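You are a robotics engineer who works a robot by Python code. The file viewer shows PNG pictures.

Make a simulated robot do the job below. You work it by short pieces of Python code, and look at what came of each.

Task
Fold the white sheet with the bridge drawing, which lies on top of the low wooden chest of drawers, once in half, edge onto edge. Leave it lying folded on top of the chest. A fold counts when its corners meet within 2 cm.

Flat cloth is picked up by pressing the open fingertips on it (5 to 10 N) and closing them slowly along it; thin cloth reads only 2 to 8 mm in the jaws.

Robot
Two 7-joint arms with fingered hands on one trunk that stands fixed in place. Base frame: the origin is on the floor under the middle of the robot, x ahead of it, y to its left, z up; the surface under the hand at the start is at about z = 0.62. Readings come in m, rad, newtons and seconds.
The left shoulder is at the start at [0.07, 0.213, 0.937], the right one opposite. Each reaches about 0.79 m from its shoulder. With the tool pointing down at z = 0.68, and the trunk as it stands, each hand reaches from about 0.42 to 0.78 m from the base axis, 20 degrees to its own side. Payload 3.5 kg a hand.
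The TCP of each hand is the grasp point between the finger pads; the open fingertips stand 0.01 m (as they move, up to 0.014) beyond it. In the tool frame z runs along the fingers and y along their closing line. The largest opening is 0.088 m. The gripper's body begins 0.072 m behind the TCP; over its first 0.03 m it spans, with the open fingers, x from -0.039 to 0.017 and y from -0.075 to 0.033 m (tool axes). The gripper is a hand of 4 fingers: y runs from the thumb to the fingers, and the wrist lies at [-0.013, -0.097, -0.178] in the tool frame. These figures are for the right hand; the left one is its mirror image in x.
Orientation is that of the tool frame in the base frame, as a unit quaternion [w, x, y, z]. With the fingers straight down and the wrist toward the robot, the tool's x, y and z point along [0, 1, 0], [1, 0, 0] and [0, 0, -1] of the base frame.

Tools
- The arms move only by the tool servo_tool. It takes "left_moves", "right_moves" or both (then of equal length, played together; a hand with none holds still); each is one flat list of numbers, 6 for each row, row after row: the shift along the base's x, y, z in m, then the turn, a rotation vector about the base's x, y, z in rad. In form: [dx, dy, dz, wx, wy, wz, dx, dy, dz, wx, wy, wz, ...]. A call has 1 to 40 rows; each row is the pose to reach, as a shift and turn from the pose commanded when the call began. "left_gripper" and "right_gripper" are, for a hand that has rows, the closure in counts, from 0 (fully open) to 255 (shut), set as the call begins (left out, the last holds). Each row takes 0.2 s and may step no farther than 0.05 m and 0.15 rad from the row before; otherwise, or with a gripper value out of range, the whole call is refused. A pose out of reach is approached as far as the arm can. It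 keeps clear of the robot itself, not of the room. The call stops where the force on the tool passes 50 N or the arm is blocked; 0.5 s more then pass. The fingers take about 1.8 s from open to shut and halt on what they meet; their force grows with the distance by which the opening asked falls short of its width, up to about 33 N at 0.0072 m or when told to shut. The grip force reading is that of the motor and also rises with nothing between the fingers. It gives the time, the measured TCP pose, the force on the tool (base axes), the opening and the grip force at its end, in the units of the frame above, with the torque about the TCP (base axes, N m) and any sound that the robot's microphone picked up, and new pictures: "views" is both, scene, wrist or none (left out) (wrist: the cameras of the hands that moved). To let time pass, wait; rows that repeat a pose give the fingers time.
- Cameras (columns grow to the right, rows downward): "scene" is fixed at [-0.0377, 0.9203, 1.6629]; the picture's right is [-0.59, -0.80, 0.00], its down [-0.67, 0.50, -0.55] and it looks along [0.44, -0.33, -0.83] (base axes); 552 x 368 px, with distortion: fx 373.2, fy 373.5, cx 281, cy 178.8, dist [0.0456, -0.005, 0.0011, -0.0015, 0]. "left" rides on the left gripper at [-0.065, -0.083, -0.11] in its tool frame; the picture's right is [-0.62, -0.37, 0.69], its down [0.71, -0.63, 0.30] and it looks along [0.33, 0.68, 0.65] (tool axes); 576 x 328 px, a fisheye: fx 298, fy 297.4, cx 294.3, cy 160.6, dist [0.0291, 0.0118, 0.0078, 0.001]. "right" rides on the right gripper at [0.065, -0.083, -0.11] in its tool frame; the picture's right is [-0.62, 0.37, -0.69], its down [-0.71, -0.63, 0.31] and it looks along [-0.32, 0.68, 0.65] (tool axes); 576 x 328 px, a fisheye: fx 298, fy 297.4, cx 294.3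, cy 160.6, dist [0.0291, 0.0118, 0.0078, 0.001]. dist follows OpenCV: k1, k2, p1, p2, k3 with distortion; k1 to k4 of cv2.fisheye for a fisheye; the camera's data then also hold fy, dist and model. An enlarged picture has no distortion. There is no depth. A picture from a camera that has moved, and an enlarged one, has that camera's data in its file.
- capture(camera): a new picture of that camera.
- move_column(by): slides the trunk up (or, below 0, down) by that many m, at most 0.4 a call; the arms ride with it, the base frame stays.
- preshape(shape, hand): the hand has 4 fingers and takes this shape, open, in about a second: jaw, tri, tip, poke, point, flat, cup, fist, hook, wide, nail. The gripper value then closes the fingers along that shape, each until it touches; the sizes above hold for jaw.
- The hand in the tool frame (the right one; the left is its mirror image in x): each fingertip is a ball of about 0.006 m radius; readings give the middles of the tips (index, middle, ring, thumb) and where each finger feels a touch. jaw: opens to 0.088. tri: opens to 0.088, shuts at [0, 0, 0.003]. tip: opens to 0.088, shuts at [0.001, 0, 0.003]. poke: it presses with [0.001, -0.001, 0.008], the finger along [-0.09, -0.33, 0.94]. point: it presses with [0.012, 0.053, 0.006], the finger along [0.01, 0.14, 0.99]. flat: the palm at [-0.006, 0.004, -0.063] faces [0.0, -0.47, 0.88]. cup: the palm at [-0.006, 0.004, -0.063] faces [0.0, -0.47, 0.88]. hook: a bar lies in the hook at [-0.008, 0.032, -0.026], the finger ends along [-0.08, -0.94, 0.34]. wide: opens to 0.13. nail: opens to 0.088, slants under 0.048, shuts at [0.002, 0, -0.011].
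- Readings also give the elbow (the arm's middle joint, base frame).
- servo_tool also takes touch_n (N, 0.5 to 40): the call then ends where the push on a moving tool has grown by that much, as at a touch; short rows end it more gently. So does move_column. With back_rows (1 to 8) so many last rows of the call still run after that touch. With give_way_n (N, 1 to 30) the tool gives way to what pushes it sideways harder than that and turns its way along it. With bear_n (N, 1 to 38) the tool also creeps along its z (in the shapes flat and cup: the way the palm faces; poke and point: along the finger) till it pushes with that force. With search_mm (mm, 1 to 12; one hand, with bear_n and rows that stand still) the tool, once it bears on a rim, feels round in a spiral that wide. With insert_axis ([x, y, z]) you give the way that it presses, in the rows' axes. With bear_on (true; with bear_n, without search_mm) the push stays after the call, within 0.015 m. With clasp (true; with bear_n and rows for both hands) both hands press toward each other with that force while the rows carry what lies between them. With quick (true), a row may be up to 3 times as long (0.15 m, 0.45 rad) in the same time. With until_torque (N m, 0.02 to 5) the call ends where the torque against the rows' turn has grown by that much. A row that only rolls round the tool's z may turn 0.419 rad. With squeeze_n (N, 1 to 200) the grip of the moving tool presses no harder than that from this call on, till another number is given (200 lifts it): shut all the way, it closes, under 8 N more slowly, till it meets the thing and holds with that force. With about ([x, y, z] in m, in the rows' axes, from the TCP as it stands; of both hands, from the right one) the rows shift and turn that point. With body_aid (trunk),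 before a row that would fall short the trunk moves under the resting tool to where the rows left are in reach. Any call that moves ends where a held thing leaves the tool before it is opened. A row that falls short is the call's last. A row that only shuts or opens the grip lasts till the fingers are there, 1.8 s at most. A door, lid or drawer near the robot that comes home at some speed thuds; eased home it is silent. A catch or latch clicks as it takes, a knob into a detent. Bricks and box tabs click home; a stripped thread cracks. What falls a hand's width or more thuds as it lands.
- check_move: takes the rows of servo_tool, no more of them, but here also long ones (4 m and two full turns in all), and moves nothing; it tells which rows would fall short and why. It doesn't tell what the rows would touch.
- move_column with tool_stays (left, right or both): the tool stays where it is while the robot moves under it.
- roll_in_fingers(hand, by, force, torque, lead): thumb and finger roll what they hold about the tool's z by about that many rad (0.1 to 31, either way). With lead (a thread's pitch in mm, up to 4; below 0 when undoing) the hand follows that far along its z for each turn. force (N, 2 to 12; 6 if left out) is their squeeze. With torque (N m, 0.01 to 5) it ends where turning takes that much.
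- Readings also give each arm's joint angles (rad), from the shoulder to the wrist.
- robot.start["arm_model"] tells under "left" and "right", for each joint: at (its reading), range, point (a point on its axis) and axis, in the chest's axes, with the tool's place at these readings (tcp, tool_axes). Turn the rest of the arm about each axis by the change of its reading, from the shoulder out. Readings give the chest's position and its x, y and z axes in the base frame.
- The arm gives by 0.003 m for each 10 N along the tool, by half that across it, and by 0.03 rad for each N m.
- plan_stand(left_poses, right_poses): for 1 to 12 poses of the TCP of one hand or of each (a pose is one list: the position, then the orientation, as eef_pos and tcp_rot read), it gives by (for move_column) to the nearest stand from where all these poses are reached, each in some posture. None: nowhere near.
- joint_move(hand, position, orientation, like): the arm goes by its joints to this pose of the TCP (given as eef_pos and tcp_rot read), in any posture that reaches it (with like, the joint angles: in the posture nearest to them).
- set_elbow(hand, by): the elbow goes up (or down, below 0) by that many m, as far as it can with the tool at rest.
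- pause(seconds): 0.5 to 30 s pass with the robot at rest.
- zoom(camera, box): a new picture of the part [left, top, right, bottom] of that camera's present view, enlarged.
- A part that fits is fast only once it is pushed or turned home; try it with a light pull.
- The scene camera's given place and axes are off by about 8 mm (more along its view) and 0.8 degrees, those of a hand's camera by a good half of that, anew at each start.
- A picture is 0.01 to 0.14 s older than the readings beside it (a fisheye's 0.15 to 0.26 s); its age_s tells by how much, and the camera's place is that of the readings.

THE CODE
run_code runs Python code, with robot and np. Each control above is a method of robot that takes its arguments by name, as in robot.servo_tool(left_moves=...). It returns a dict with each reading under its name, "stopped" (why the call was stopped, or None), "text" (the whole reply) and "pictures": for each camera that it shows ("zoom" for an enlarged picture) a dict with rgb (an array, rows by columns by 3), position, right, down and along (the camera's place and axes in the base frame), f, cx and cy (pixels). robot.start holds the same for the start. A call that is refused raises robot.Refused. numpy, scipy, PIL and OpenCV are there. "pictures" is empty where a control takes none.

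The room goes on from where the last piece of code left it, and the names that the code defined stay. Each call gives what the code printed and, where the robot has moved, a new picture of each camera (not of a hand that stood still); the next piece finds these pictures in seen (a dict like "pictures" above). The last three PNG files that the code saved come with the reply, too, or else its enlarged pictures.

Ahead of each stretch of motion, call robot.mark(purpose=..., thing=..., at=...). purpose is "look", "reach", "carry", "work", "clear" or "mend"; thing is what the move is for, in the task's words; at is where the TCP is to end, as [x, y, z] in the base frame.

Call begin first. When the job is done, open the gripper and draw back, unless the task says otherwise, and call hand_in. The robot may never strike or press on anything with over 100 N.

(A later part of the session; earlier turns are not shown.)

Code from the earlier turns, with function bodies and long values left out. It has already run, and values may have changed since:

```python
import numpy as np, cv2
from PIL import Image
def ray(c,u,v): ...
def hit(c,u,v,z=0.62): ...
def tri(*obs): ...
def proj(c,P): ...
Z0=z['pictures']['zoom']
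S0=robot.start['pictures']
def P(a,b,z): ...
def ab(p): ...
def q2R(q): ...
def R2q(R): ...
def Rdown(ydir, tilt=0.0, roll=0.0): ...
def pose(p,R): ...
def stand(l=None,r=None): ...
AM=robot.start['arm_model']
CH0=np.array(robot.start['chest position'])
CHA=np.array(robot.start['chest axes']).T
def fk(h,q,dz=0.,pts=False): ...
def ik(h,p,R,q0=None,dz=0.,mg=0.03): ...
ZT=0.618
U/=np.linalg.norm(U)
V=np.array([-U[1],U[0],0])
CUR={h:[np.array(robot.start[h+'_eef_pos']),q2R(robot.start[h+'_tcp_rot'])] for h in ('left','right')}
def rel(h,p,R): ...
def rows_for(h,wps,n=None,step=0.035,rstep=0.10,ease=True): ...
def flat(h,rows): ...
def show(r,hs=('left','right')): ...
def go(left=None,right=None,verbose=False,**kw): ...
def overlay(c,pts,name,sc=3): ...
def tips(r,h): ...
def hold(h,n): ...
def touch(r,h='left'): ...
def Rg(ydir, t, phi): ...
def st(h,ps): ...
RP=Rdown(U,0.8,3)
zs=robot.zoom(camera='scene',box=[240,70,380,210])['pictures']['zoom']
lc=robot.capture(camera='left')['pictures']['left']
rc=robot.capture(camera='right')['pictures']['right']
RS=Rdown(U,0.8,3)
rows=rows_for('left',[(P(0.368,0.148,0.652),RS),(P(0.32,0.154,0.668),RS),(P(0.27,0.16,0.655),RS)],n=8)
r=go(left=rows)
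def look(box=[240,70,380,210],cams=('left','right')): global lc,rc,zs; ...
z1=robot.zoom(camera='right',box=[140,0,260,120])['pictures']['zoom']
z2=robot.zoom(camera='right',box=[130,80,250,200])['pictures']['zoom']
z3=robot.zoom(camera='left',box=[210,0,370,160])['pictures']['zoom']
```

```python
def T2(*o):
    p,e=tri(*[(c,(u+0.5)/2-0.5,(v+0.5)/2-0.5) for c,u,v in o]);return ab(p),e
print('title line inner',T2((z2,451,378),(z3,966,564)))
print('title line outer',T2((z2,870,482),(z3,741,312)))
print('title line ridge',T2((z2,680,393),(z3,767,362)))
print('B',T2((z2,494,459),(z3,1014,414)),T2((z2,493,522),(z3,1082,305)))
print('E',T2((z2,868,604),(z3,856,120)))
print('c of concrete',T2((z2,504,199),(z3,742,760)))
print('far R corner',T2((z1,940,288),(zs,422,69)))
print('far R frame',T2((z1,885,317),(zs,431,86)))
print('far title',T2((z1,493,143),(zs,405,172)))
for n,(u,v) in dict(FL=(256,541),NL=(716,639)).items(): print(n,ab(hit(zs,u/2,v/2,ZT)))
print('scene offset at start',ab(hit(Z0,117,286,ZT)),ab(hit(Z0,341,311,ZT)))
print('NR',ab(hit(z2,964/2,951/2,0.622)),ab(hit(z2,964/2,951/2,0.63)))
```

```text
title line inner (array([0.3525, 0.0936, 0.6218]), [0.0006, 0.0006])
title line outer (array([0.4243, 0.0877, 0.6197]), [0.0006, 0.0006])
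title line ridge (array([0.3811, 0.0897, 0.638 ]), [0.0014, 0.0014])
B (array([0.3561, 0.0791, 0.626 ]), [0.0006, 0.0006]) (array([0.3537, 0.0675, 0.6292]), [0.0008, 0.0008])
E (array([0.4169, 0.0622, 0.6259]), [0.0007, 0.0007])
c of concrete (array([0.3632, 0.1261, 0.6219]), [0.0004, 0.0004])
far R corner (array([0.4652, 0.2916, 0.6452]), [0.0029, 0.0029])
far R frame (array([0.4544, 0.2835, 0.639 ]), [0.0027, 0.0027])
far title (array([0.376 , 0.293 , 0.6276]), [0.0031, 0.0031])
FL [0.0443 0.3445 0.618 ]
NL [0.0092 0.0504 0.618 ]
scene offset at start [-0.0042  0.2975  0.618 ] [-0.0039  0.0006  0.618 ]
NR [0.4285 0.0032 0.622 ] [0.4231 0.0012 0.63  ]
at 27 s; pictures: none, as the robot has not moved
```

```python
def Yd(deg): return np.cos(np.radians(deg))*U+np.sin(np.radians(deg))*V   # direction, degrees from u toward v
CAMT={}
for h in ('left','right'):
    R0=q2R(robot.start[h+'_tcp_rot']);c=S0[h]
    CAMT[h]={k:R0.inv().apply(c[k]-(np.array(robot.start[h+'_eef_pos']) if k=='position' else 0)) for k in ('position','right','down','along')}
def camat(h,p,R):
    c=dict(S0[h])
    for k in CAMT[h]: c[k]=R.apply(CAMT[h][k])+(p if k=='position' else 0)
    return c
key=[P(0.42,-0.15,0.62),P(0.27,-0.14,0.62),P(0.42,0.27,0.62),P(0.27,0.16,0.64),P(0.27,-0.1,0.85),P(0.42,0.0,0.7)]
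for yaw in (110,125,140):
  for t in (0,25):
    p=P(0.54,-0.16,0.76);R=Rdown(Yd(yaw),t)
    c=camat('right',p,R)
    print(yaw,t,st('right',[pose(p,R)]),[tuple(proj(c,k).round().astype(int).tolist()) for k in key])
def seq(h,wps):
    out=[]
    for p,R in wps: out+=rel(h,p,R)
    return [float(x) for x in out]
RW=(P(0.54,-0.16,0.76),Rdown(Yd(125),20))
for ag in (0.2,0.25,0.3):
  for y0 in (0,-15):
    Lw=[(P(0.27,0.16,0.63),Rdown(Yd(y0))),(P((0.27+ag)/2,0.14,0.63),Rdown(Yd(y0+48))),(P(ag+0.008,0.092,0.63),Rdown(Yd(y0+97))),
        (P(ag,0.08,0.67),Rdown(Yd(y0+90))),(P(ag-0.01,-0.1,0.72),Rg(V,40,-50)),(P(ag-0.02,-0.18,0.63),Rg(V,70,-60)),(P(ag,-0.135,0.615),Rg(V,70,-60)),
        (P(ag,-0.12,0.76),Rg(V,30,-60)),(P(ag,-0.02,0.83),Rg(V,-15,-60)),(P(ag,0.1,0.75),Rg(V,-40,-60)),(P(ag,0.18,0.66),Rg(V,-40,-60))]
    try: print(ag,y0,robot.check_move(left_moves=seq('left',Lw),right_moves=seq('right',[RW]*len(Lw)))['text'].split('\nleft finger')[0])
    except Exception as e: print(ag,y0,'ERR',e)
```

```text
110 0 0.0 [(124, 119), (87, -6), (336, 67), (273, -8), (246, -205), (281, 53)]
110 25 0.0 [(70, 167), (27, 41), (256, 128), (196, 58), (208, -128), (220, 103)]
125 0 0.0 [(155, 117), (147, 1), (366, 117), (317, 36), (312, -148), (313, 86)]
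125 25 0.0 [(101, 167), (85, 56), (291, 173), (237, 99), (251, -76), (252, 135)]
140 0 0.0 [(184, 122), (198, 20), (389, 171), (352, 84), (364, -94), (339, 124)]
140 25 None [(131, 174), (133, 79), (321, 221), (274, 142), (289, -29), (279, 168)]
0.2 0 left hand would fall short: row 5, 6, 7, 8, 9 (row 5: the arm would meet the robot's body; short by 0.1 m and 0.646 rad; another posture of the arm reaches the last pose; with body_aid the robot looks for a place from which the rows are in reach)
0.2 -15 left hand would fall short: row 5, 6, 7, 8, 9 (row 5: the arm would meet the robot's body; short by 0.104 m and 0.628 rad; another posture of the arm reaches the last pose; with body_aid the robot looks for a place from which the rows are in reach)
0.25 0 left hand would fall short: row 5, 6, 7, 8, 9 (row 5: the arm would meet the robot's body; short by 0.082 m and 0.524 rad; another posture of the arm reaches the last pose; with body_aid the robot looks for a place from which the rows are in reach)
0.25 -15 left hand would fall short: row 5, 6, 7, 8, 9 (row 5: the arm would meet the robot's body; short by 0.087 m and 0.524 rad; another posture of the arm reaches the last pose; with body_aid the robot looks for a place from which the rows are in reach)
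0.3 0 left hand would fall short: row 5, 6, 7, 8, 9 (row 5: the arm would meet the robot's body; short by 0.071 m and 0.454 rad; another posture of the arm reaches the last pose; with body_aid the robot looks for a place from which the rows are in reach)
0.3 -15 left hand would fall short: row 5, 6, 7, 8, 9 (row 5: the arm can't take that pose from this posture; short by 0.068 m and 0.401 rad; another posture of the arm reaches the last pose; with body_aid the robot looks for a place from which the rows are in reach)
at 27 s; pictures: scene
```

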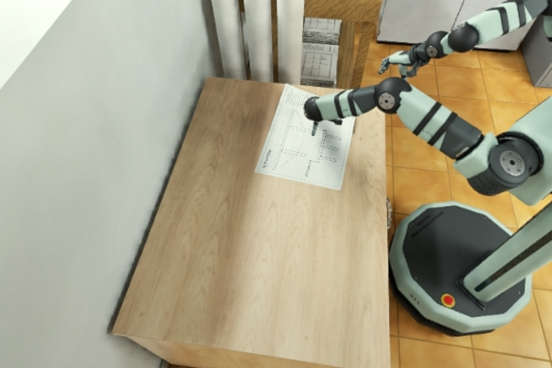

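```python
import time
def mkfk(h):
    m=AM[h];ax=np.array(m['axis']);ax/=np.linalg.norm(ax,axis=1)[:,None];pt=np.array(m['point']);at=np.array(m['at'])
    Ks=[np.array([[0,-a[2],a[1]],[a[2],0,-a[0]],[-a[1],a[0],0]]) for a in ax];K2=[K@K for K in Ks]
    tcp=np.array(m['tcp']);TA=np.array(m['tool_axes']).T
    def f(q,dz=0.):
        R=CHA.copy();t=CH0+[0,0,dz];J=np.zeros((7,3));A=np.zeros((7,3))
        for i in range(7):
            J[i]=R@pt[i]+t;A[i]=R@ax[i];d=q[i]-at[i]
            Ri=np.eye(3)+np.sin(d)*Ks[i]+(1-np.cos(d))*K2[i]
            t=t+R@(pt[i]-Ri@pt[i]);R=R@Ri
        return R@tcp+t,R@TA,J,A
    return f
FK={h:mkfk(h) for h in AM}
def ik2(h,p,R,q,dz=0.,mg=0.05,it=80):
    rg=np.array(AM[h]['range']);lo=rg[:,0]+mg;hi=rg[:,1]-mg;lo[3]=0.3;Rm=R.as_matrix();q=np.clip(q,lo,hi)
    for k in range(it):
        pp,RR,J,A=FK[h](q,dz)
        e=np.r_[p-pp,0.2*cv2.Rodrigues(Rm@RR.T)[0].ravel()]
        if np.linalg.norm(e)<5e-4: return q,True
        Jm=np.r_[np.cross(A,pp-J).T,0.2*A.T]
        dq=Jm.T@np.linalg.solve(Jm@Jm.T+1e-4*np.eye(6),e)
        bl=((q<=lo)&(dq<0))|((q>=hi)&(dq>0))
        if bl.any():
            Jm[:,bl]=0;dq=Jm.T@np.linalg.solve(Jm@Jm.T+1e-4*np.eye(6),e)
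        q=np.clip(q+dq*min(1,0.4/(np.abs(dq).max()+1e-9)),lo,hi)
    return q,False
rng=np.random.default_rng(0)
def sols(h,p,R,dz=0.,n=40):
    rg=np.array(AM[h]['range']);out=[]
    for i in range(n):
        q,ok=ik2(h,p,R,rng.uniform(rg[:,0],rg[:,1]),dz,it=60)
        if ok: out.append(q)
    return out
t0=time.time()
for ag,t,phi,dz in [(0.28,70,-60,0),(0.28,50,-60,0),(0.28,35,-45,0),(0.28,50,-45,0.15),(0.33,50,-45,0.1)]:
    ss=sols('left',P(ag,-0.135,0.615),Rg(V,t,phi),dz)
    print(ag,t,phi,dz,len(ss))
    ss.sort(key=lambda q:FK['left'](q,dz)[2][3][2])
    for q in ss[::max(1,len(ss)//6)]:
        J=FK['left'](q,dz)[2];print('   ',q.round(2),'elbow',ab(J[3]).round(2),J[3].round(2),'wrist',J[5].round(2))
print(time.time()-t0)
```

```text
0.28 70 -60 0 8
    [-0.01  0.27  2.01  1.51 -1.22 -0.47 -2.45] elbow [-0.12 -0.23  0.64] [0.08 0.26 0.64] wrist [0.24 0.09 0.55]
    [ 0.02  0.28  1.96  1.5  -1.26 -0.45 -2.43] elbow [-0.12 -0.22  0.65] [0.09 0.27 0.65] wrist [0.24 0.09 0.55]
    [ 0.1   0.29  1.83  1.47 -1.39 -0.37 -2.38] elbow [-0.11 -0.21  0.65] [0.1  0.27 0.65] wrist [0.24 0.09 0.55]
    [ 0.11  0.29  1.81  1.46 -1.41 -0.36 -2.37] elbow [-0.1  -0.21  0.65] [0.11 0.27 0.65] wrist [0.24 0.09 0.55]
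    [ 0.12  0.3   1.8   1.46 -1.42 -0.35 -2.37] elbow [-0.1  -0.2   0.65] [0.11 0.27 0.65] wrist [0.24 0.09 0.55]
    [ 0.12  0.3   1.8   1.46 -1.42 -0.35 -2.37] elbow [-0.1  -0.2   0.65] [0.11 0.27 0.65] wrist [0.24 0.09 0.55]
    [ 0.12  0.3   1.8   1.46 -1.42 -0.35 -2.37] elbow [-0.1  -0.2   0.65] [0.11 0.27 0.65] wrist [0.24 0.09 0.55]
    [ 0.12  0.3   1.8   1.46 -1.42 -0.35 -2.37] elbow [-0.1  -0.2   0.65] [0.11 0.27 0.65] wrist [0.24 0.09 0.55]
0.28 50 -60 0 3
    [-0.2   0.21  2.24  1.77 -0.95 -0.28 -2.48] elbow [-0.15 -0.27  0.65] [0.03 0.25 0.65] wrist [0.23 0.08 0.59]
    [ 0.1   0.33  1.79  1.69 -1.4  -0.07 -2.32] elbow [-0.11 -0.2   0.65] [0.11 0.28 0.65] wrist [0.23 0.08 0.59]
    [ 0.11  0.34  1.78  1.69 -1.4  -0.07 -2.32] elbow [-0.11 -0.2   0.65] [0.11 0.28 0.65] wrist [0.23 0.08 0.59]
0.28 35 -45 0 3
    [-0.    0.17  1.96  1.89 -1.41  0.21 -2.67] elbow [-0.1  -0.25  0.64] [0.08 0.23 0.64] wrist [0.23 0.04 0.66]
    [ 0.    0.17  1.96  1.89 -1.42  0.21 -2.67] elbow [-0.1  -0.25  0.64] [0.08 0.23 0.64] wrist [0.23 0.04 0.66]
    [-0.28 -0.01  2.31  1.95 -1.01  0.04 -2.79] elbow [-0.12 -0.33  0.65] [0.01 0.19 0.65] wrist [0.23 0.04 0.66]
0.28 50 -45 0.15 6
    [-0.03 -0.19  2.34  0.79 -1.24 -0.54 -2.1 ] elbow [-0.03 -0.32  0.8 ] [0.08 0.14 0.8 ] wrist [0.23 0.04 0.62]
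    [-0.02 -0.19  2.33  0.77 -1.26 -0.52 -2.09] elbow [-0.03 -0.32  0.8 ] [0.08 0.14 0.8 ] wrist [0.23 0.04 0.62]
    [ 0.   -0.18  2.26  0.72 -1.32 -0.47 -2.03] elbow [-0.02 -0.32  0.8 ] [0.09 0.14 0.8 ] wrist [0.23 0.04 0.62]
    [ 0.04 -0.19  2.16  0.64 -1.4  -0.38 -1.94] elbow [-0.01 -0.31  0.8 ] [0.1  0.13 0.8 ] wrist [0.23 0.04 0.62]
    [ 0.06 -0.19  2.13  0.61 -1.42 -0.35 -1.92] elbow [-0.01 -0.31  0.8 ] [0.1  0.13 0.8 ] wrist [0.23 0.04 0.62]
    [ 0.06 -0.19  2.13  0.61 -1.42 -0.35 -1.92] elbow [-0.01 -0.31  0.8 ] [0.1  0.13 0.8 ] wrist [0.23 0.04 0.62]
0.33 50 -45 0.1 4
    [-0.04 -0.2   2.35  1.06 -1.1  -0.44 -2.39] elbow [-0.03 -0.32  0.75] [0.08 0.13 0.75] wrist [0.27 0.   0.62]
    [ 0.13 -0.13  1.96  0.88 -1.42 -0.12 -2.14] elbow [-0.01 -0.29  0.75] [0.12 0.15 0.75] wrist [0.27 0.   0.62]
    [ 0.13 -0.13  1.96  0.88 -1.42 -0.12 -2.14] elbow [-0.01 -0.29  0.75] [0.12 0.15 0.75] wrist [0.27 0.   0.62]
    [ 0.13 -0.13  1.96  0.88 -1.42 -0.12 -2.14] elbow [-0.01 -0.29  0.75] [0.12 0.15 0.75] wrist [0.27 0.   0.62]
7.203166723251343
at 27 s; pictures: none, as the robot has not moved
```

```python
import re
def chk(Lw,Rw=None):
    Rw=Rw or [RW]*len(Lw)
    try:
        t=robot.check_move(left_moves=seq('left',Lw),right_moves=seq('right',Rw))['text'].split('\nleft finger')[0]
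        if t.startswith('every'): return 'OK'
        m=re.search(r'(\w+) hand would fall short: row ([\d, ]+) \(row \d+: ([^;]*); short by ([\d.]+) m and ([\d.]+)',t)
        return f'{m[1][0]}[{m[2]}]{m[3][-14:]} {m[4]}/{m[5]}' if m else t
    except Exception as e: return 'ERR '+str(e)
RW=(P(0.56,-0.22,0.78),Rdown(Yd(115),20))
print(Rg(Yd(-45),0,30).as_matrix()[:,2])
for psi in (-40,-55):
  n=Yd(psi)
  for ag in (0.2,0.28,0.35):
    out=[]
    for phi in (0,20,40):
        g=P(ag,-0.125,0.615)
        Lw=[(g+0.02*n+[0,0,0.1],Rg(n,-25,phi)),(g+0.02*n,Rg(n,-40,phi)),(g,Rg(n,-40,phi)),(g-0.05*n+[0,0,0.13],Rg(n,-25,phi)),(g-0.2*n+[0,0,0.19],Rg(n,15,phi)),(g-0.37*n+[0,0,0.045],Rg(n,30,phi))]
        out.append(f'{phi}: '+chk(Lw))
    print('fingers outer',psi,ag,out)
for psi in (-105,-120,-135):
  n=Yd(psi)
  for ag in (0.15,0.22,0.3):
    out=[]
    for phi in (-20,0,20):
        g=P(ag,-0.125,0.615)
        Lw=[(g+0.02*n+[0,0,0.1],Rg(-n,20,phi)),(g+0.02*n,Rg(-n,32,phi)),(g,Rg(-n,32,phi)),(g-0.05*n+[0,0,0.13],Rg(-n,20,phi)),(g-0.15*n+[0,0,0.19],Rg(-n,-10,phi)),(g-0.28*n+[0,0,0.045],Rg(-n,-20,phi))]
        out.append(f'{phi}: '+chk(Lw))
    print('thumb outer',psi,ag,out)
```

```text
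[ 0.4999  0.0083 -0.866 ]
fingers outer -40 0.2 ['0: OK', '20: OK', '40: l[4, 5, 6] the shoulder) 0.077/0.14']
fingers outer -40 0.28 ['0: OK', '20: OK', '40: OK']
fingers outer -40 0.35 ['0: OK', '20: OK', '40: OK']
fingers outer -55 0.2 ['0: l[6] the shoulder) 0.038/0.052', '20: OK', "40: l[1, 4, 5]e robot's body 0.015/0.07"]
fingers outer -55 0.28 ['0: l[6] the shoulder) 0.04/0.052', '20: OK', '40: OK']
fingers outer -55 0.35 ['0: l[6]m is stretched 0.063/0.07', '20: l[6]m is stretched 0.004/0.0', '40: OK']
thumb outer -105 0.15 ['-20: l[1, 2, 3, 4, 5, 6] the shoulder) 0.11/0.436', '0: l[1, 2, 3, 4, 5] the shoulder) 0.1/0.401', "20: l[1, 2, 3, 4]e robot's body 0.065/0.262"]
thumb outer -105 0.22 ['-20: l[1, 2, 3, 4] the shoulder) 0.056/0.227', "0: l[1, 2, 3, 4]e robot's body 0.046/0.192", "20: l[1, 2, 3, 4]e robot's body 0.064/0.279"]
thumb outer -105 0.3 ["-20: l[1, 2, 3, 4]e robot's body 0.024/0.105", "0: l[1, 2, 3, 4, 6]e robot's body 0.032/0.14", "20: l[1, 2, 3, 4, 5, 6]e robot's body 0.06/0.262"]
thumb outer -120 0.15 ['-20: l[1, 2, 3, 4, 5] the shoulder) 0.103/0.332', '0: l[1, 2, 3, 4, 5, 6] the shoulder) 0.112/0.367', '20: l[1, 2, 3, 4] the shoulder) 0.088/0.297']
thumb outer -120 0.22 ['-20: l[1, 2, 3, 4] the shoulder) 0.066/0.227', '0: l[1, 2, 3, 4] the shoulder) 0.033/0.105', "20: l[1, 2, 3, 4]e robot's body 0.047/0.192"]
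thumb outer -120 0.3 ["-20: l[1, 2, 3, 4, 6]e robot's body 0.012/0.035", "0: l[1, 2, 3, 4, 6]e robot's body 0.01/0.035", "20: l[1, 2, 3, 4, 6]e robot's body 0.045/0.175"]
thumb outer -135 0.15 ['-20: l[1, 2, 3, 4, 5] the shoulder) 0.087/0.227', '0: l[1, 2, 3, 4, 5, 6] the shoulder) 0.103/0.262', '20: l[1, 2, 3, 4] the shoulder) 0.106/0.297']
thumb outer -135 0.22 ['-20: l[1, 2, 4, 5] the shoulder) 0.054/0.157', '0: l[1, 2, 3, 4] the shoulder) 0.06/0.157', "20: l[1, 2, 3, 4, 6]e robot's body 0.044/0.122"]
thumb outer -135 0.3 ['-20: l[2, 3, 4, 6]m this posture 0.075/0.157', "0: l[2, 3, 4, 6]e robot's body 0.086/0.175", "20: l[1, 2, 3, 4, 6]e robot's body 0.032/0.105"]
at 27 s; pictures: scene
```

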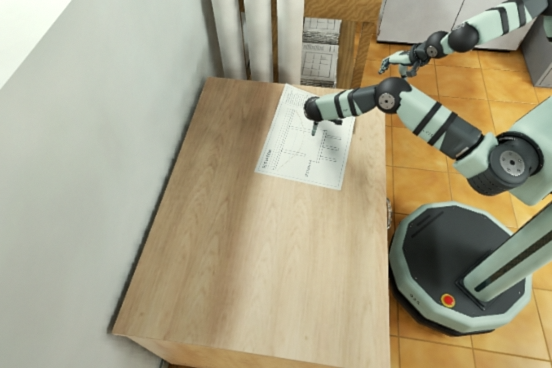

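```python
from scipy.optimize import minimize
N=27;LS=0.405;hs=LS/N
def shape(th):
    x=np.r_[0,np.cumsum(hs*np.cos(th))];z=np.r_[0,np.cumsum(hs*np.sin(th))];return x,z
def solve(th0,X,H,A,L):
    # x from the resting edge toward the gripped one; unit weight per length; returns forces in units of the sheet's weight
    B=L**3;kf=4e3;kp=3e3
    def f(th):
        x,z=shape(th);d=np.diff(np.r_[th,A]);wt=np.r_[np.ones(N-1),2]
        pen=np.minimum(z,0)
        E=0.5*B/hs*(wt*d**2).sum()+hs*z.sum()+0.5*kf*hs*(pen**2).sum()+0.5*kp*((z[-1]-H)**2+(0 if X is None else (x[-1]-X)**2))
        gz=hs+kf*hs*pen;gz[-1]+=kp*(z[-1]-H);gx=0 if X is None else kp*(x[-1]-X)
        cz=np.cumsum(gz[::-1])[::-1][1:]
        g=hs*(np.cos(th)*cz-np.sin(th)*gx);m=B/hs*wt*d;g-=m;g[1:]+=m[:-1]
        return E*100,g*100
    s=minimize(f,th0,jac=True,method='BFGS',options=dict(gtol=1e-5,maxiter=600))
    x,z=shape(s.x);Fx=0 if X is None else -kp*(x[-1]-X)/LS;Fz=-kp*(z[-1]-H)/LS
    return s.x,Fx,Fz,np.abs(np.diff(np.r_[s.x,A])).max()/hs
def run(path,L,n=3):
    th=np.zeros(N);out=[];prev=np.array([LS,0,0.]);sh=[]
    for w in path:
        w=np.array(w,float)
        for k in range(1,n+1):
            c=prev+(w-prev)*k/n;th,Fx,Fz,km=solve(th,c[0],c[1],np.radians(c[2]),L)
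        prev=w;out.append(f'{Fx/(1-Fz):+.2f}/{km:.0f}');sh.append(shape(th))
    return out,sh
def draw(shs,name):
    im=np.full((len(shs)*330,1000,3),255,np.uint8)
    for j,sh in enumerate(shs):
        for x,z in sh: cv2.polylines(im,[np.c_[100+x*1200,j*330+320-z*1200].astype(np.int32)],False,(0,0,200),1)
    Image.fromarray(im).save(name)
t0=time.time()
path=[(0.395,0.05,35),(0.37,0.10,60),(0.33,0.15,85),(0.28,0.185,105),(0.22,0.195,120),(0.16,0.18,125),(0.11,0.15,125),(0.07,0.11,125),(0.045,0.075,122),(0.035,0.045,120)]
shs=[]
for L in (0.04,0.06,0.085):
    o,sh=run(path,L);shs.append(sh);print(L,o)
draw(shs,'a.png');print(time.time()-t0)
```

```text
0.04 ['+1.13/4', '+0.79/6', '+0.56/10', '+0.23/12', '-0.04/20', '-0.14/31', '-0.13/43', '-0.07/53', '+0.00/64', '+0.02/65']
0.06 ['+1.07/4', '+0.77/6', '+0.58/9', '+0.23/10', '-0.08/14', '-0.19/21', '-0.17/29', '-0.11/36', '-0.05/40', '+0.00/45']
0.085 ['+0.89/4', '+0.66/6', '+0.56/8', '+0.18/8', '-0.16/12', '-0.25/18', '-0.20/24', '-0.10/30', '-0.00/34', '+0.08/37']
2.279623508453369
at 27 s; pictures: a.png
```

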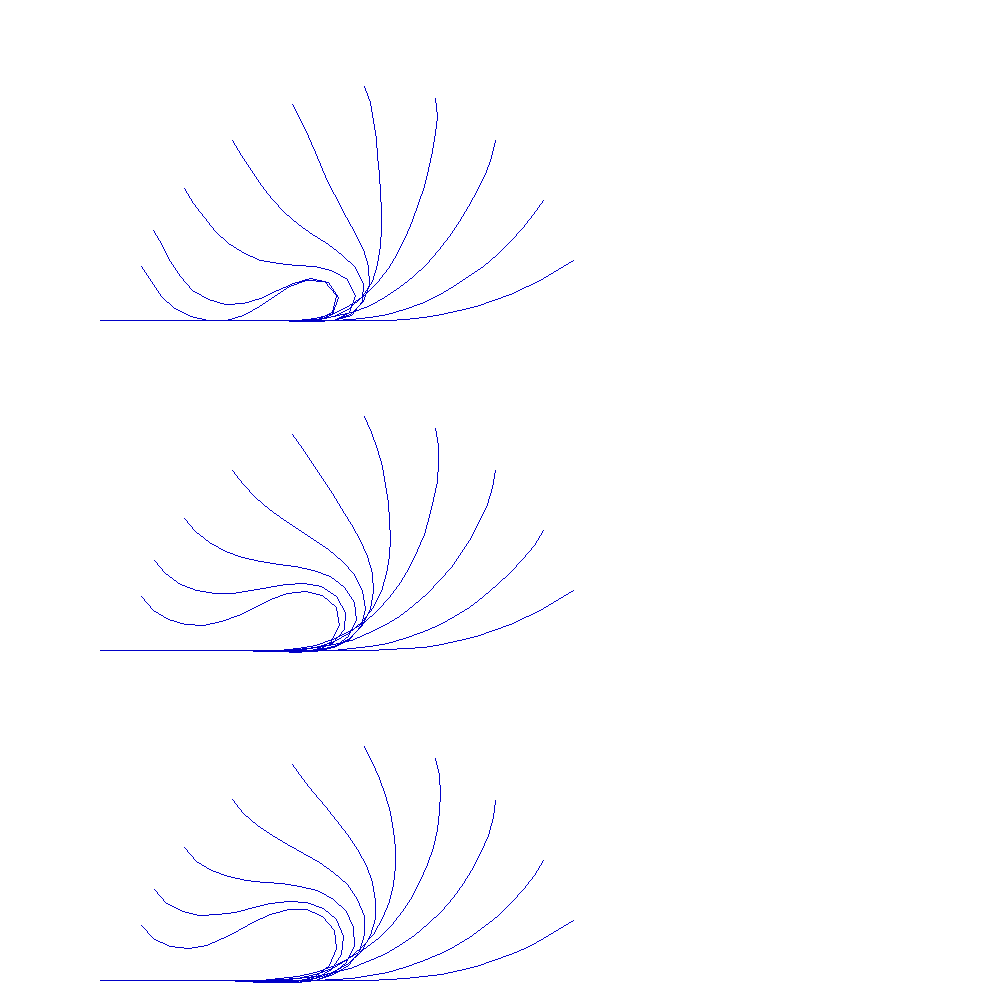

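```python
def Yb(deg): return np.array([np.cos(np.radians(deg)),np.sin(np.radians(deg)),0.])
psi=-56;n=Yd(psi);e=Yd(psi+90)
g=P(0.28,-0.128,0.612)
key=[g,g-0.15*e,g+0.15*e,g-0.19*n,g-0.19*n+0.15*e,g-0.19*n-0.15*e,g-0.39*n+0.15*e,g-0.39*n-0.15*e]
print([k.round(3) for k in key])
for p in ([0.50,-0.19,0.76],[0.54,-0.16,0.74]):
 for yaw in (60,75,90):
  for t in (15,):
    p=np.array(p);R=Rdown(Yb(yaw),t);c=camat('right',p,R)
    print(p,ab(p).round(2),yaw,t,st('right',[pose(p,R)]),[tuple(proj(c,k).round().astype(int).tolist()) for k in key])
# things to the right of the chest
print('roll top',ab(tri((S0['scene'],872/3,5/3),(S0['right'],1000/3,100/3))[0]))
RW=(np.array([0.54,-0.16,0.74]),Rdown(Yb(75),15))
for phi in (15,25,35):
  for t0_ in (-50,-65,-80):
    Lw=[(P(0.27,0.16,0.63),Rdown(U)),(P(0.19,-0.01,0.63),Rdown(Yd(-49))),(P(0.22,-0.06,0.70),Rg(n,-15,phi*0.5)),(g+0.05*n+[0,0,0.05],Rg(n,t0_,phi)),(g+0.04*n,Rg(n,t0_,phi)),(g,Rg(n,t0_,phi)),
        (g-0.05*n+[0,0,0.11],Rg(n,-25,phi)),(g-0.18*n+[0,0,0.20],Rg(n,30,phi)),(g-0.30*n+[0,0,0.15],Rg(n,38,phi)),(g-0.37*n+[0,0,0.05],Rg(n,32,phi)),(g-0.43*n+[0,0,0.06],Rg(n,20,phi))]
    print(phi,t0_,chk(Lw))
```

```text
[array([0.437, 0.06 , 0.612]), array([0.29 , 0.086, 0.612]), array([0.585, 0.034, 0.612]), array([0.471, 0.247, 0.612]), array([0.618, 0.221, 0.612]), array([0.323, 0.273, 0.612]), array([0.653, 0.418, 0.612]), array([0.358, 0.47 , 0.612])]
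[ 0.5  -0.19  0.76] [ 0.5  -0.26  0.76] 60 15 0.0 [(129, 54), (33, -18), (220, 121), (173, 3), (235, 56), (106, -51), (244, 18), (149, -66)]
[ 0.5  -0.19  0.76] [ 0.5  -0.26  0.76] 75 15 0.0 [(174, 77), (100, -1), (250, 153), (221, 41), (274, 98), (168, -16), (288, 66), (209, -22)]
[ 0.5  -0.19  0.76] [ 0.5  -0.26  0.76] 90 15 0.0 [(212, 104), (155, 24), (275, 188), (263, 82), (307, 143), (220, 23), (325, 117), (258, 25)]
[ 0.54 -0.16  0.74] [ 0.51 -0.21  0.74] 60 15 0.0 [(101, 40), (-7, -41), (205, 116), (157, -12), (226, 46), (85, -70), (238, 8), (136, -82)]
[ 0.54 -0.16  0.74] [ 0.51 -0.21  0.74] 75 15 0.0 [(150, 57), (71, -26), (236, 144), (209, 24), (266, 87), (152, -36), (283, 56), (199, -38)]
[ 0.54 -0.16  0.74] [ 0.51 -0.21  0.74] 90 15 0.0 [(192, 81), (134, -2), (261, 175), (252, 64), (300, 130), (207, 3), (321, 106), (251, 9)]
roll top [0.7264 0.3145 0.7477]
15 -50 l[10, 11] the shoulder) 0.027/0.017
15 -65 l[4, 10, 11]e robot's body 0.011/0.07
15 -80 l[4, 5, 6, 10, 11] the shoulder) 0.03/0.244
25 -50 l[11]m is stretched 0.051/0.175
25 -65 l[11]m is stretched 0.046/0.157
25 -80 l[4, 5, 6, 11] the shoulder) 0.024/0.192
35 -50 OK
35 -65 OK
35 -80 l[4, 5, 6]e robot's body 0.023/0.192
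at 27 s; pictures: scene
```

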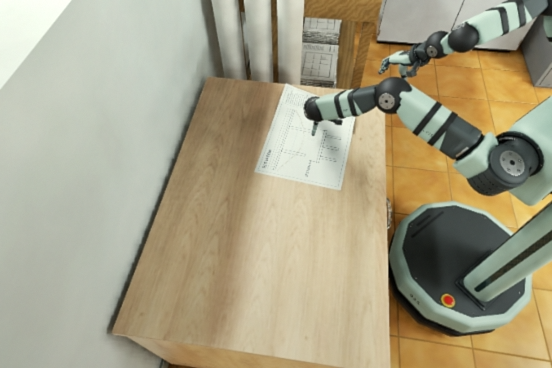

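```python
print('desk side',ab(hit(S0['scene'],1000/3,55/3,0.6)),ab(hit(S0['scene'],1140/3,55/3,0.6)))
RW=(np.array([0.52,-0.19,0.745]),Rdown(Yb(80),22))
print(st('right',[pose(*RW)]))
RS=Rdown(U,0.4,3)
rr=rows_for('right',[RW],n=14)
ll=rows_for('left',[(P(0.27,0.16,0.634),RS)],n=14)
print(robot.check_move(left_moves=flat('left',ll),right_moves=flat('right',rr))['text'][:200])
robot.mark(purpose='reach',thing='middle of the white sheet with the bridge drawing',at=[float(x) for x in P(0.27,0.16,0.629)])
r=go(left=ll,right=rr)
r=go(left=[(P(0.27,0.16,zz),RS) for zz in (0.631,0.628,0.625,0.622)],touch_n=2);touch(r)
r=go(left=hold('left',3),bear_n=5);touch(r);print(r['left_wrist_torque'])
print([ab(t) for t in tips(r,'left')])
look()
```

```text
desk side [0.9761 0.1268 0.6   ] [ 1.003  -0.0915  0.6   ]
0.0
every row is in reach
left fingertips at the last pose, as now bent (base frame): [[0.663, 0.237, 0.631], [0.674, 0.247, 0.631], [0.683, 0.256, 0.634], [0.596, 0.308, 0.631]]
right fingertips at the l
t 30.5 stopped: None
left ab [0.2715 0.1603 0.6321] F [-0.3, -0.2, -0.5] w 0.0793 g 0.1 q [1.836, 0.201, -0.375, 1.037, -0.838, -0.202, -0.574]
right ab [ 0.5146 -0.251   0.7471] F [0.2, 0.1, -0.2] w 0.0877 g 0.0 q [2.044, 0.92, 0.677, 1.569, -0.012, -0.824, -1.747]
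t 31.7 stopped: stopped in row 4 (left hand): the force on the tool changed by as much as was asked; the commanded pose now lies on the row's line, as far along as the tool got
left ab [0.2706 0.1605 0.6281] F [0.0, 0.1, 0.0] w 0.0792 g 0.0 q [1.826, 0.204, -0.372, 1.028, -0.836, -0.199, -0.576]
['left_fingertips: [[-0.0048, 0.0486, 0.0021], [0.0091, 0.0493, 0.0031], [0.0228, 0.049, -0.0008], [0.0005, -0.0489, 0.0008]]']
t 32.8 stopped: None
left ab [0.2708 0.1607 0.6279] F [-0.7, -0.2, 5.7] w 0.0792 g 0.0 q [1.82, 0.208, -0.37, 1.025, -0.838, -0.194, -0.581]
['left_fingertips: [[-0.0048, 0.0486, 0.0021], [0.0091, 0.0493, 0.0031], [0.0228, 0.049, -0.0008], [0.0002, -0.0499, 0.0017]]']
[-0.1, -0.12, -0.01]
[array([0.3194, 0.156 , 0.6262]), array([0.3202, 0.17  , 0.626 ]), array([0.3198, 0.1834, 0.6306]), array([0.2209, 0.1611, 0.6255])]
at 35 s; pictures: scene, right, left, a.png, b.png, c.png
```

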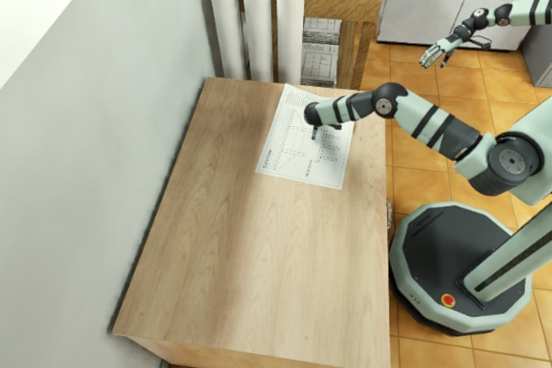

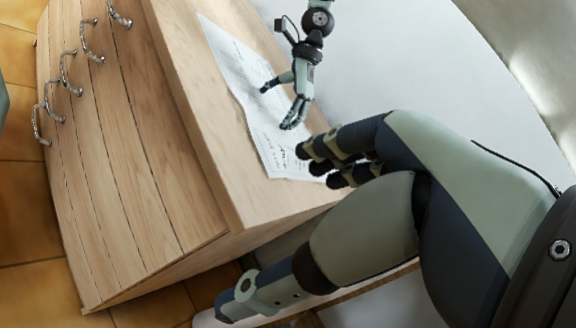

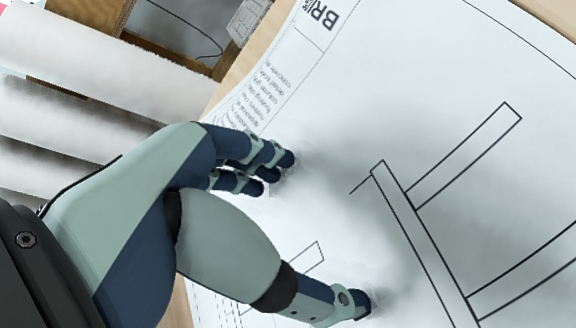

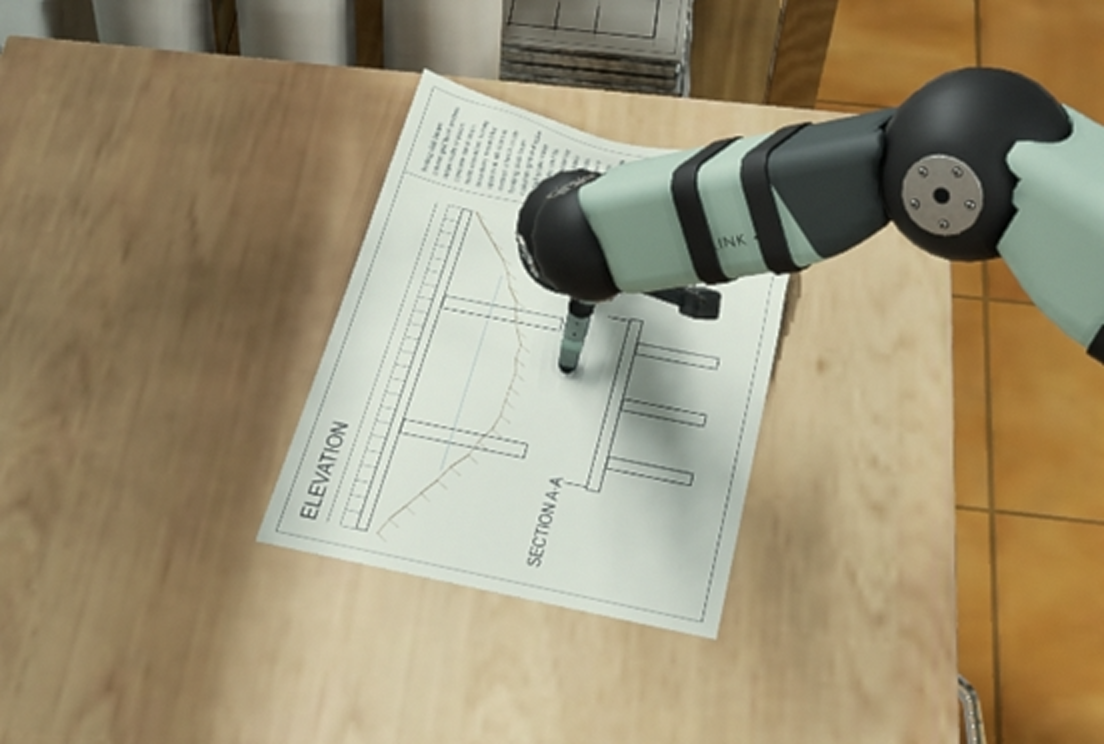

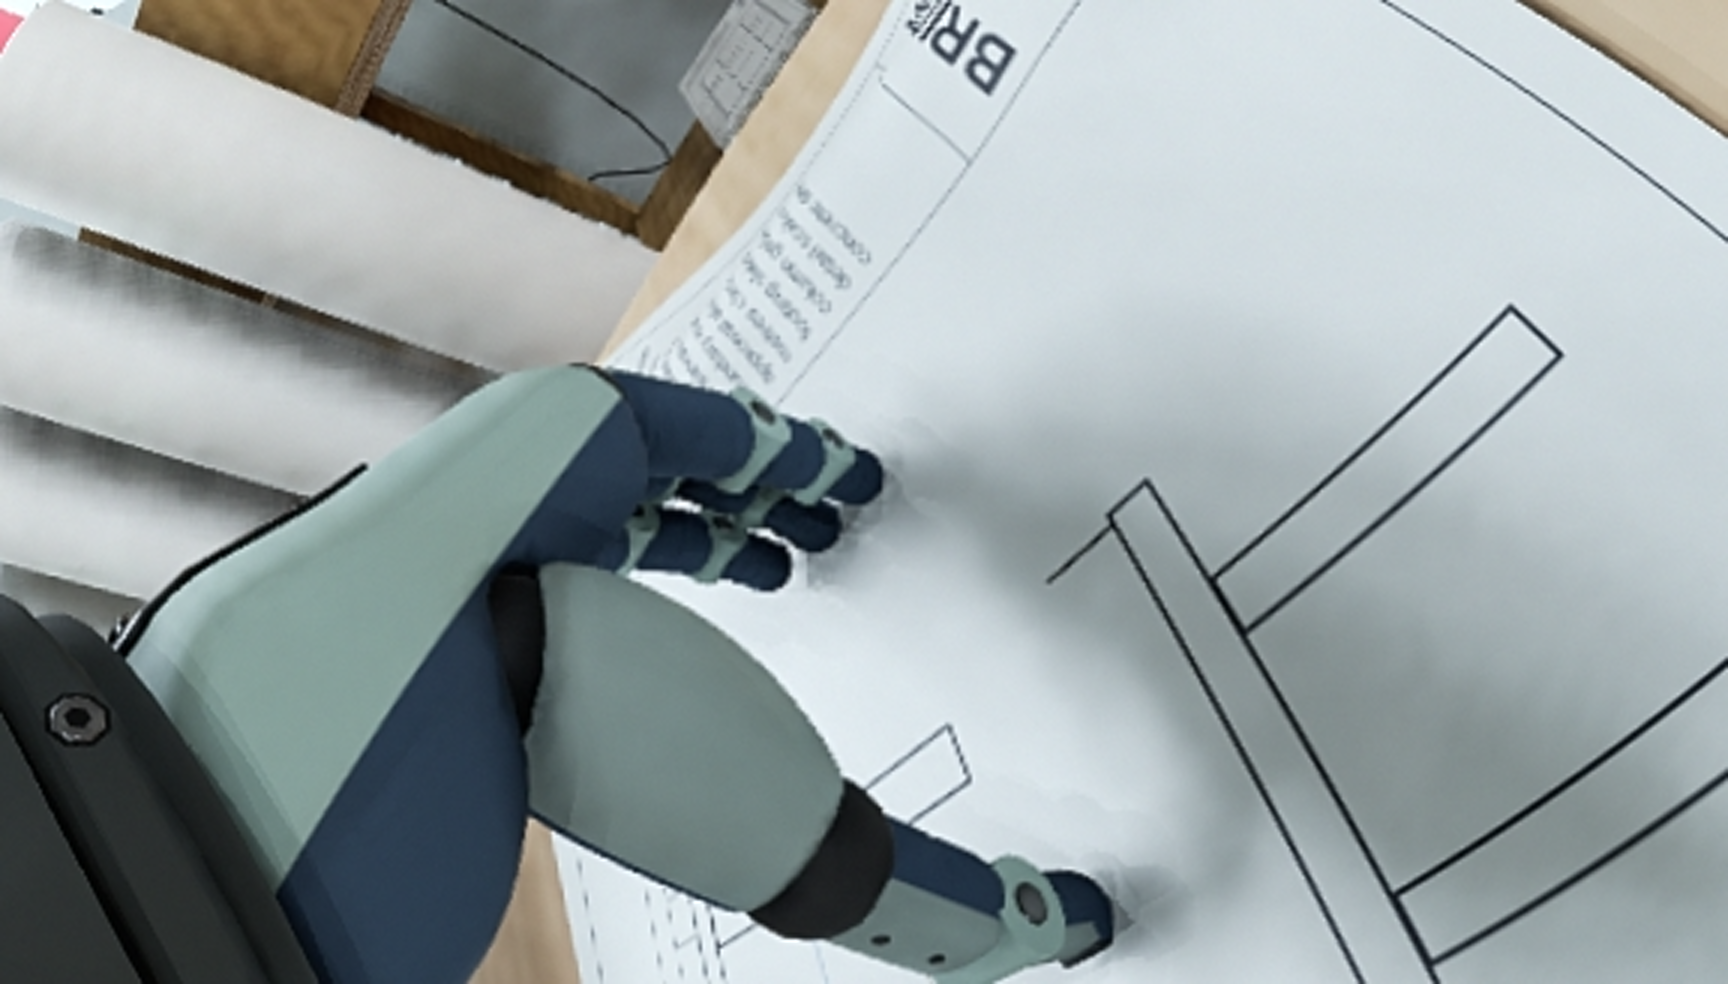

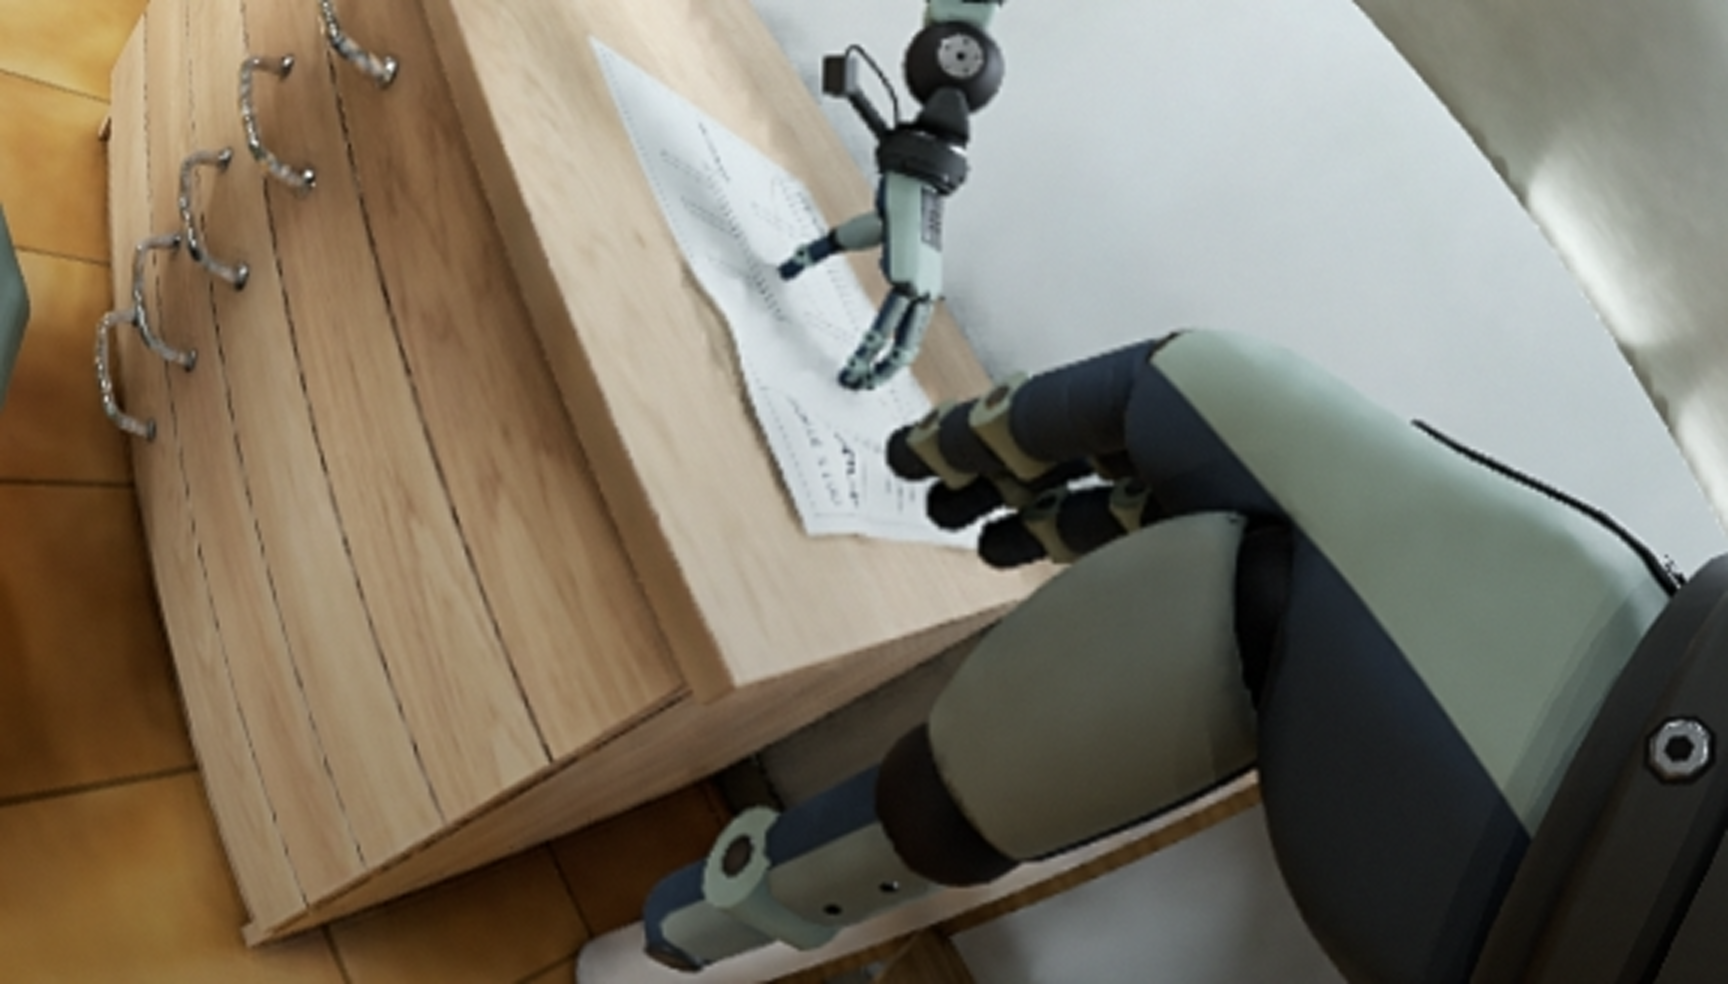

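```python
zc_=CUR['left'][0][2]
fin=P(0.187,-0.008,zc_);yawf=-47
robot.mark(purpose='carry',thing='white sheet with the bridge drawing: short edge over the front of the chest',at=[float(x) for x in fin])
p0=CUR['left'][0].copy()
def sw(f): return (p0+(fin-p0)*f**1.15,Rdown(Yd(yawf*min(1,f*1.1)),0.9,3))
fs=[0.02,0.05,0.1,0.16,0.22,0.28,0.34,0.40,0.46,0.52,0.58,0.64,0.69,0.73,0.75]
r=go(left=[sw(f) for f in fs],bear_n=5);touch(r);print(r['left_wrist_torque'])
look(box=[260,80,420,240])
```

```text
t 39.3 stopped: None
left ab [0.2103 0.0394 0.6298] F [1.5, 0.5, 5.6] w 0.075 g 0.1 q [1.906, 0.084, -0.564, 1.412, -1.241, -0.241, -1.222]
['left_fingertips: [[-0.0048, 0.0486, 0.0021], [0.0091, 0.0493, 0.0031], [0.0228, 0.049, -0.0008], [-0.0009, -0.0463, 0.0007]]']
[0.04, -0.08, -0.02]
at 42 s; pictures: scene, left, a.png, b.png, c.png
```

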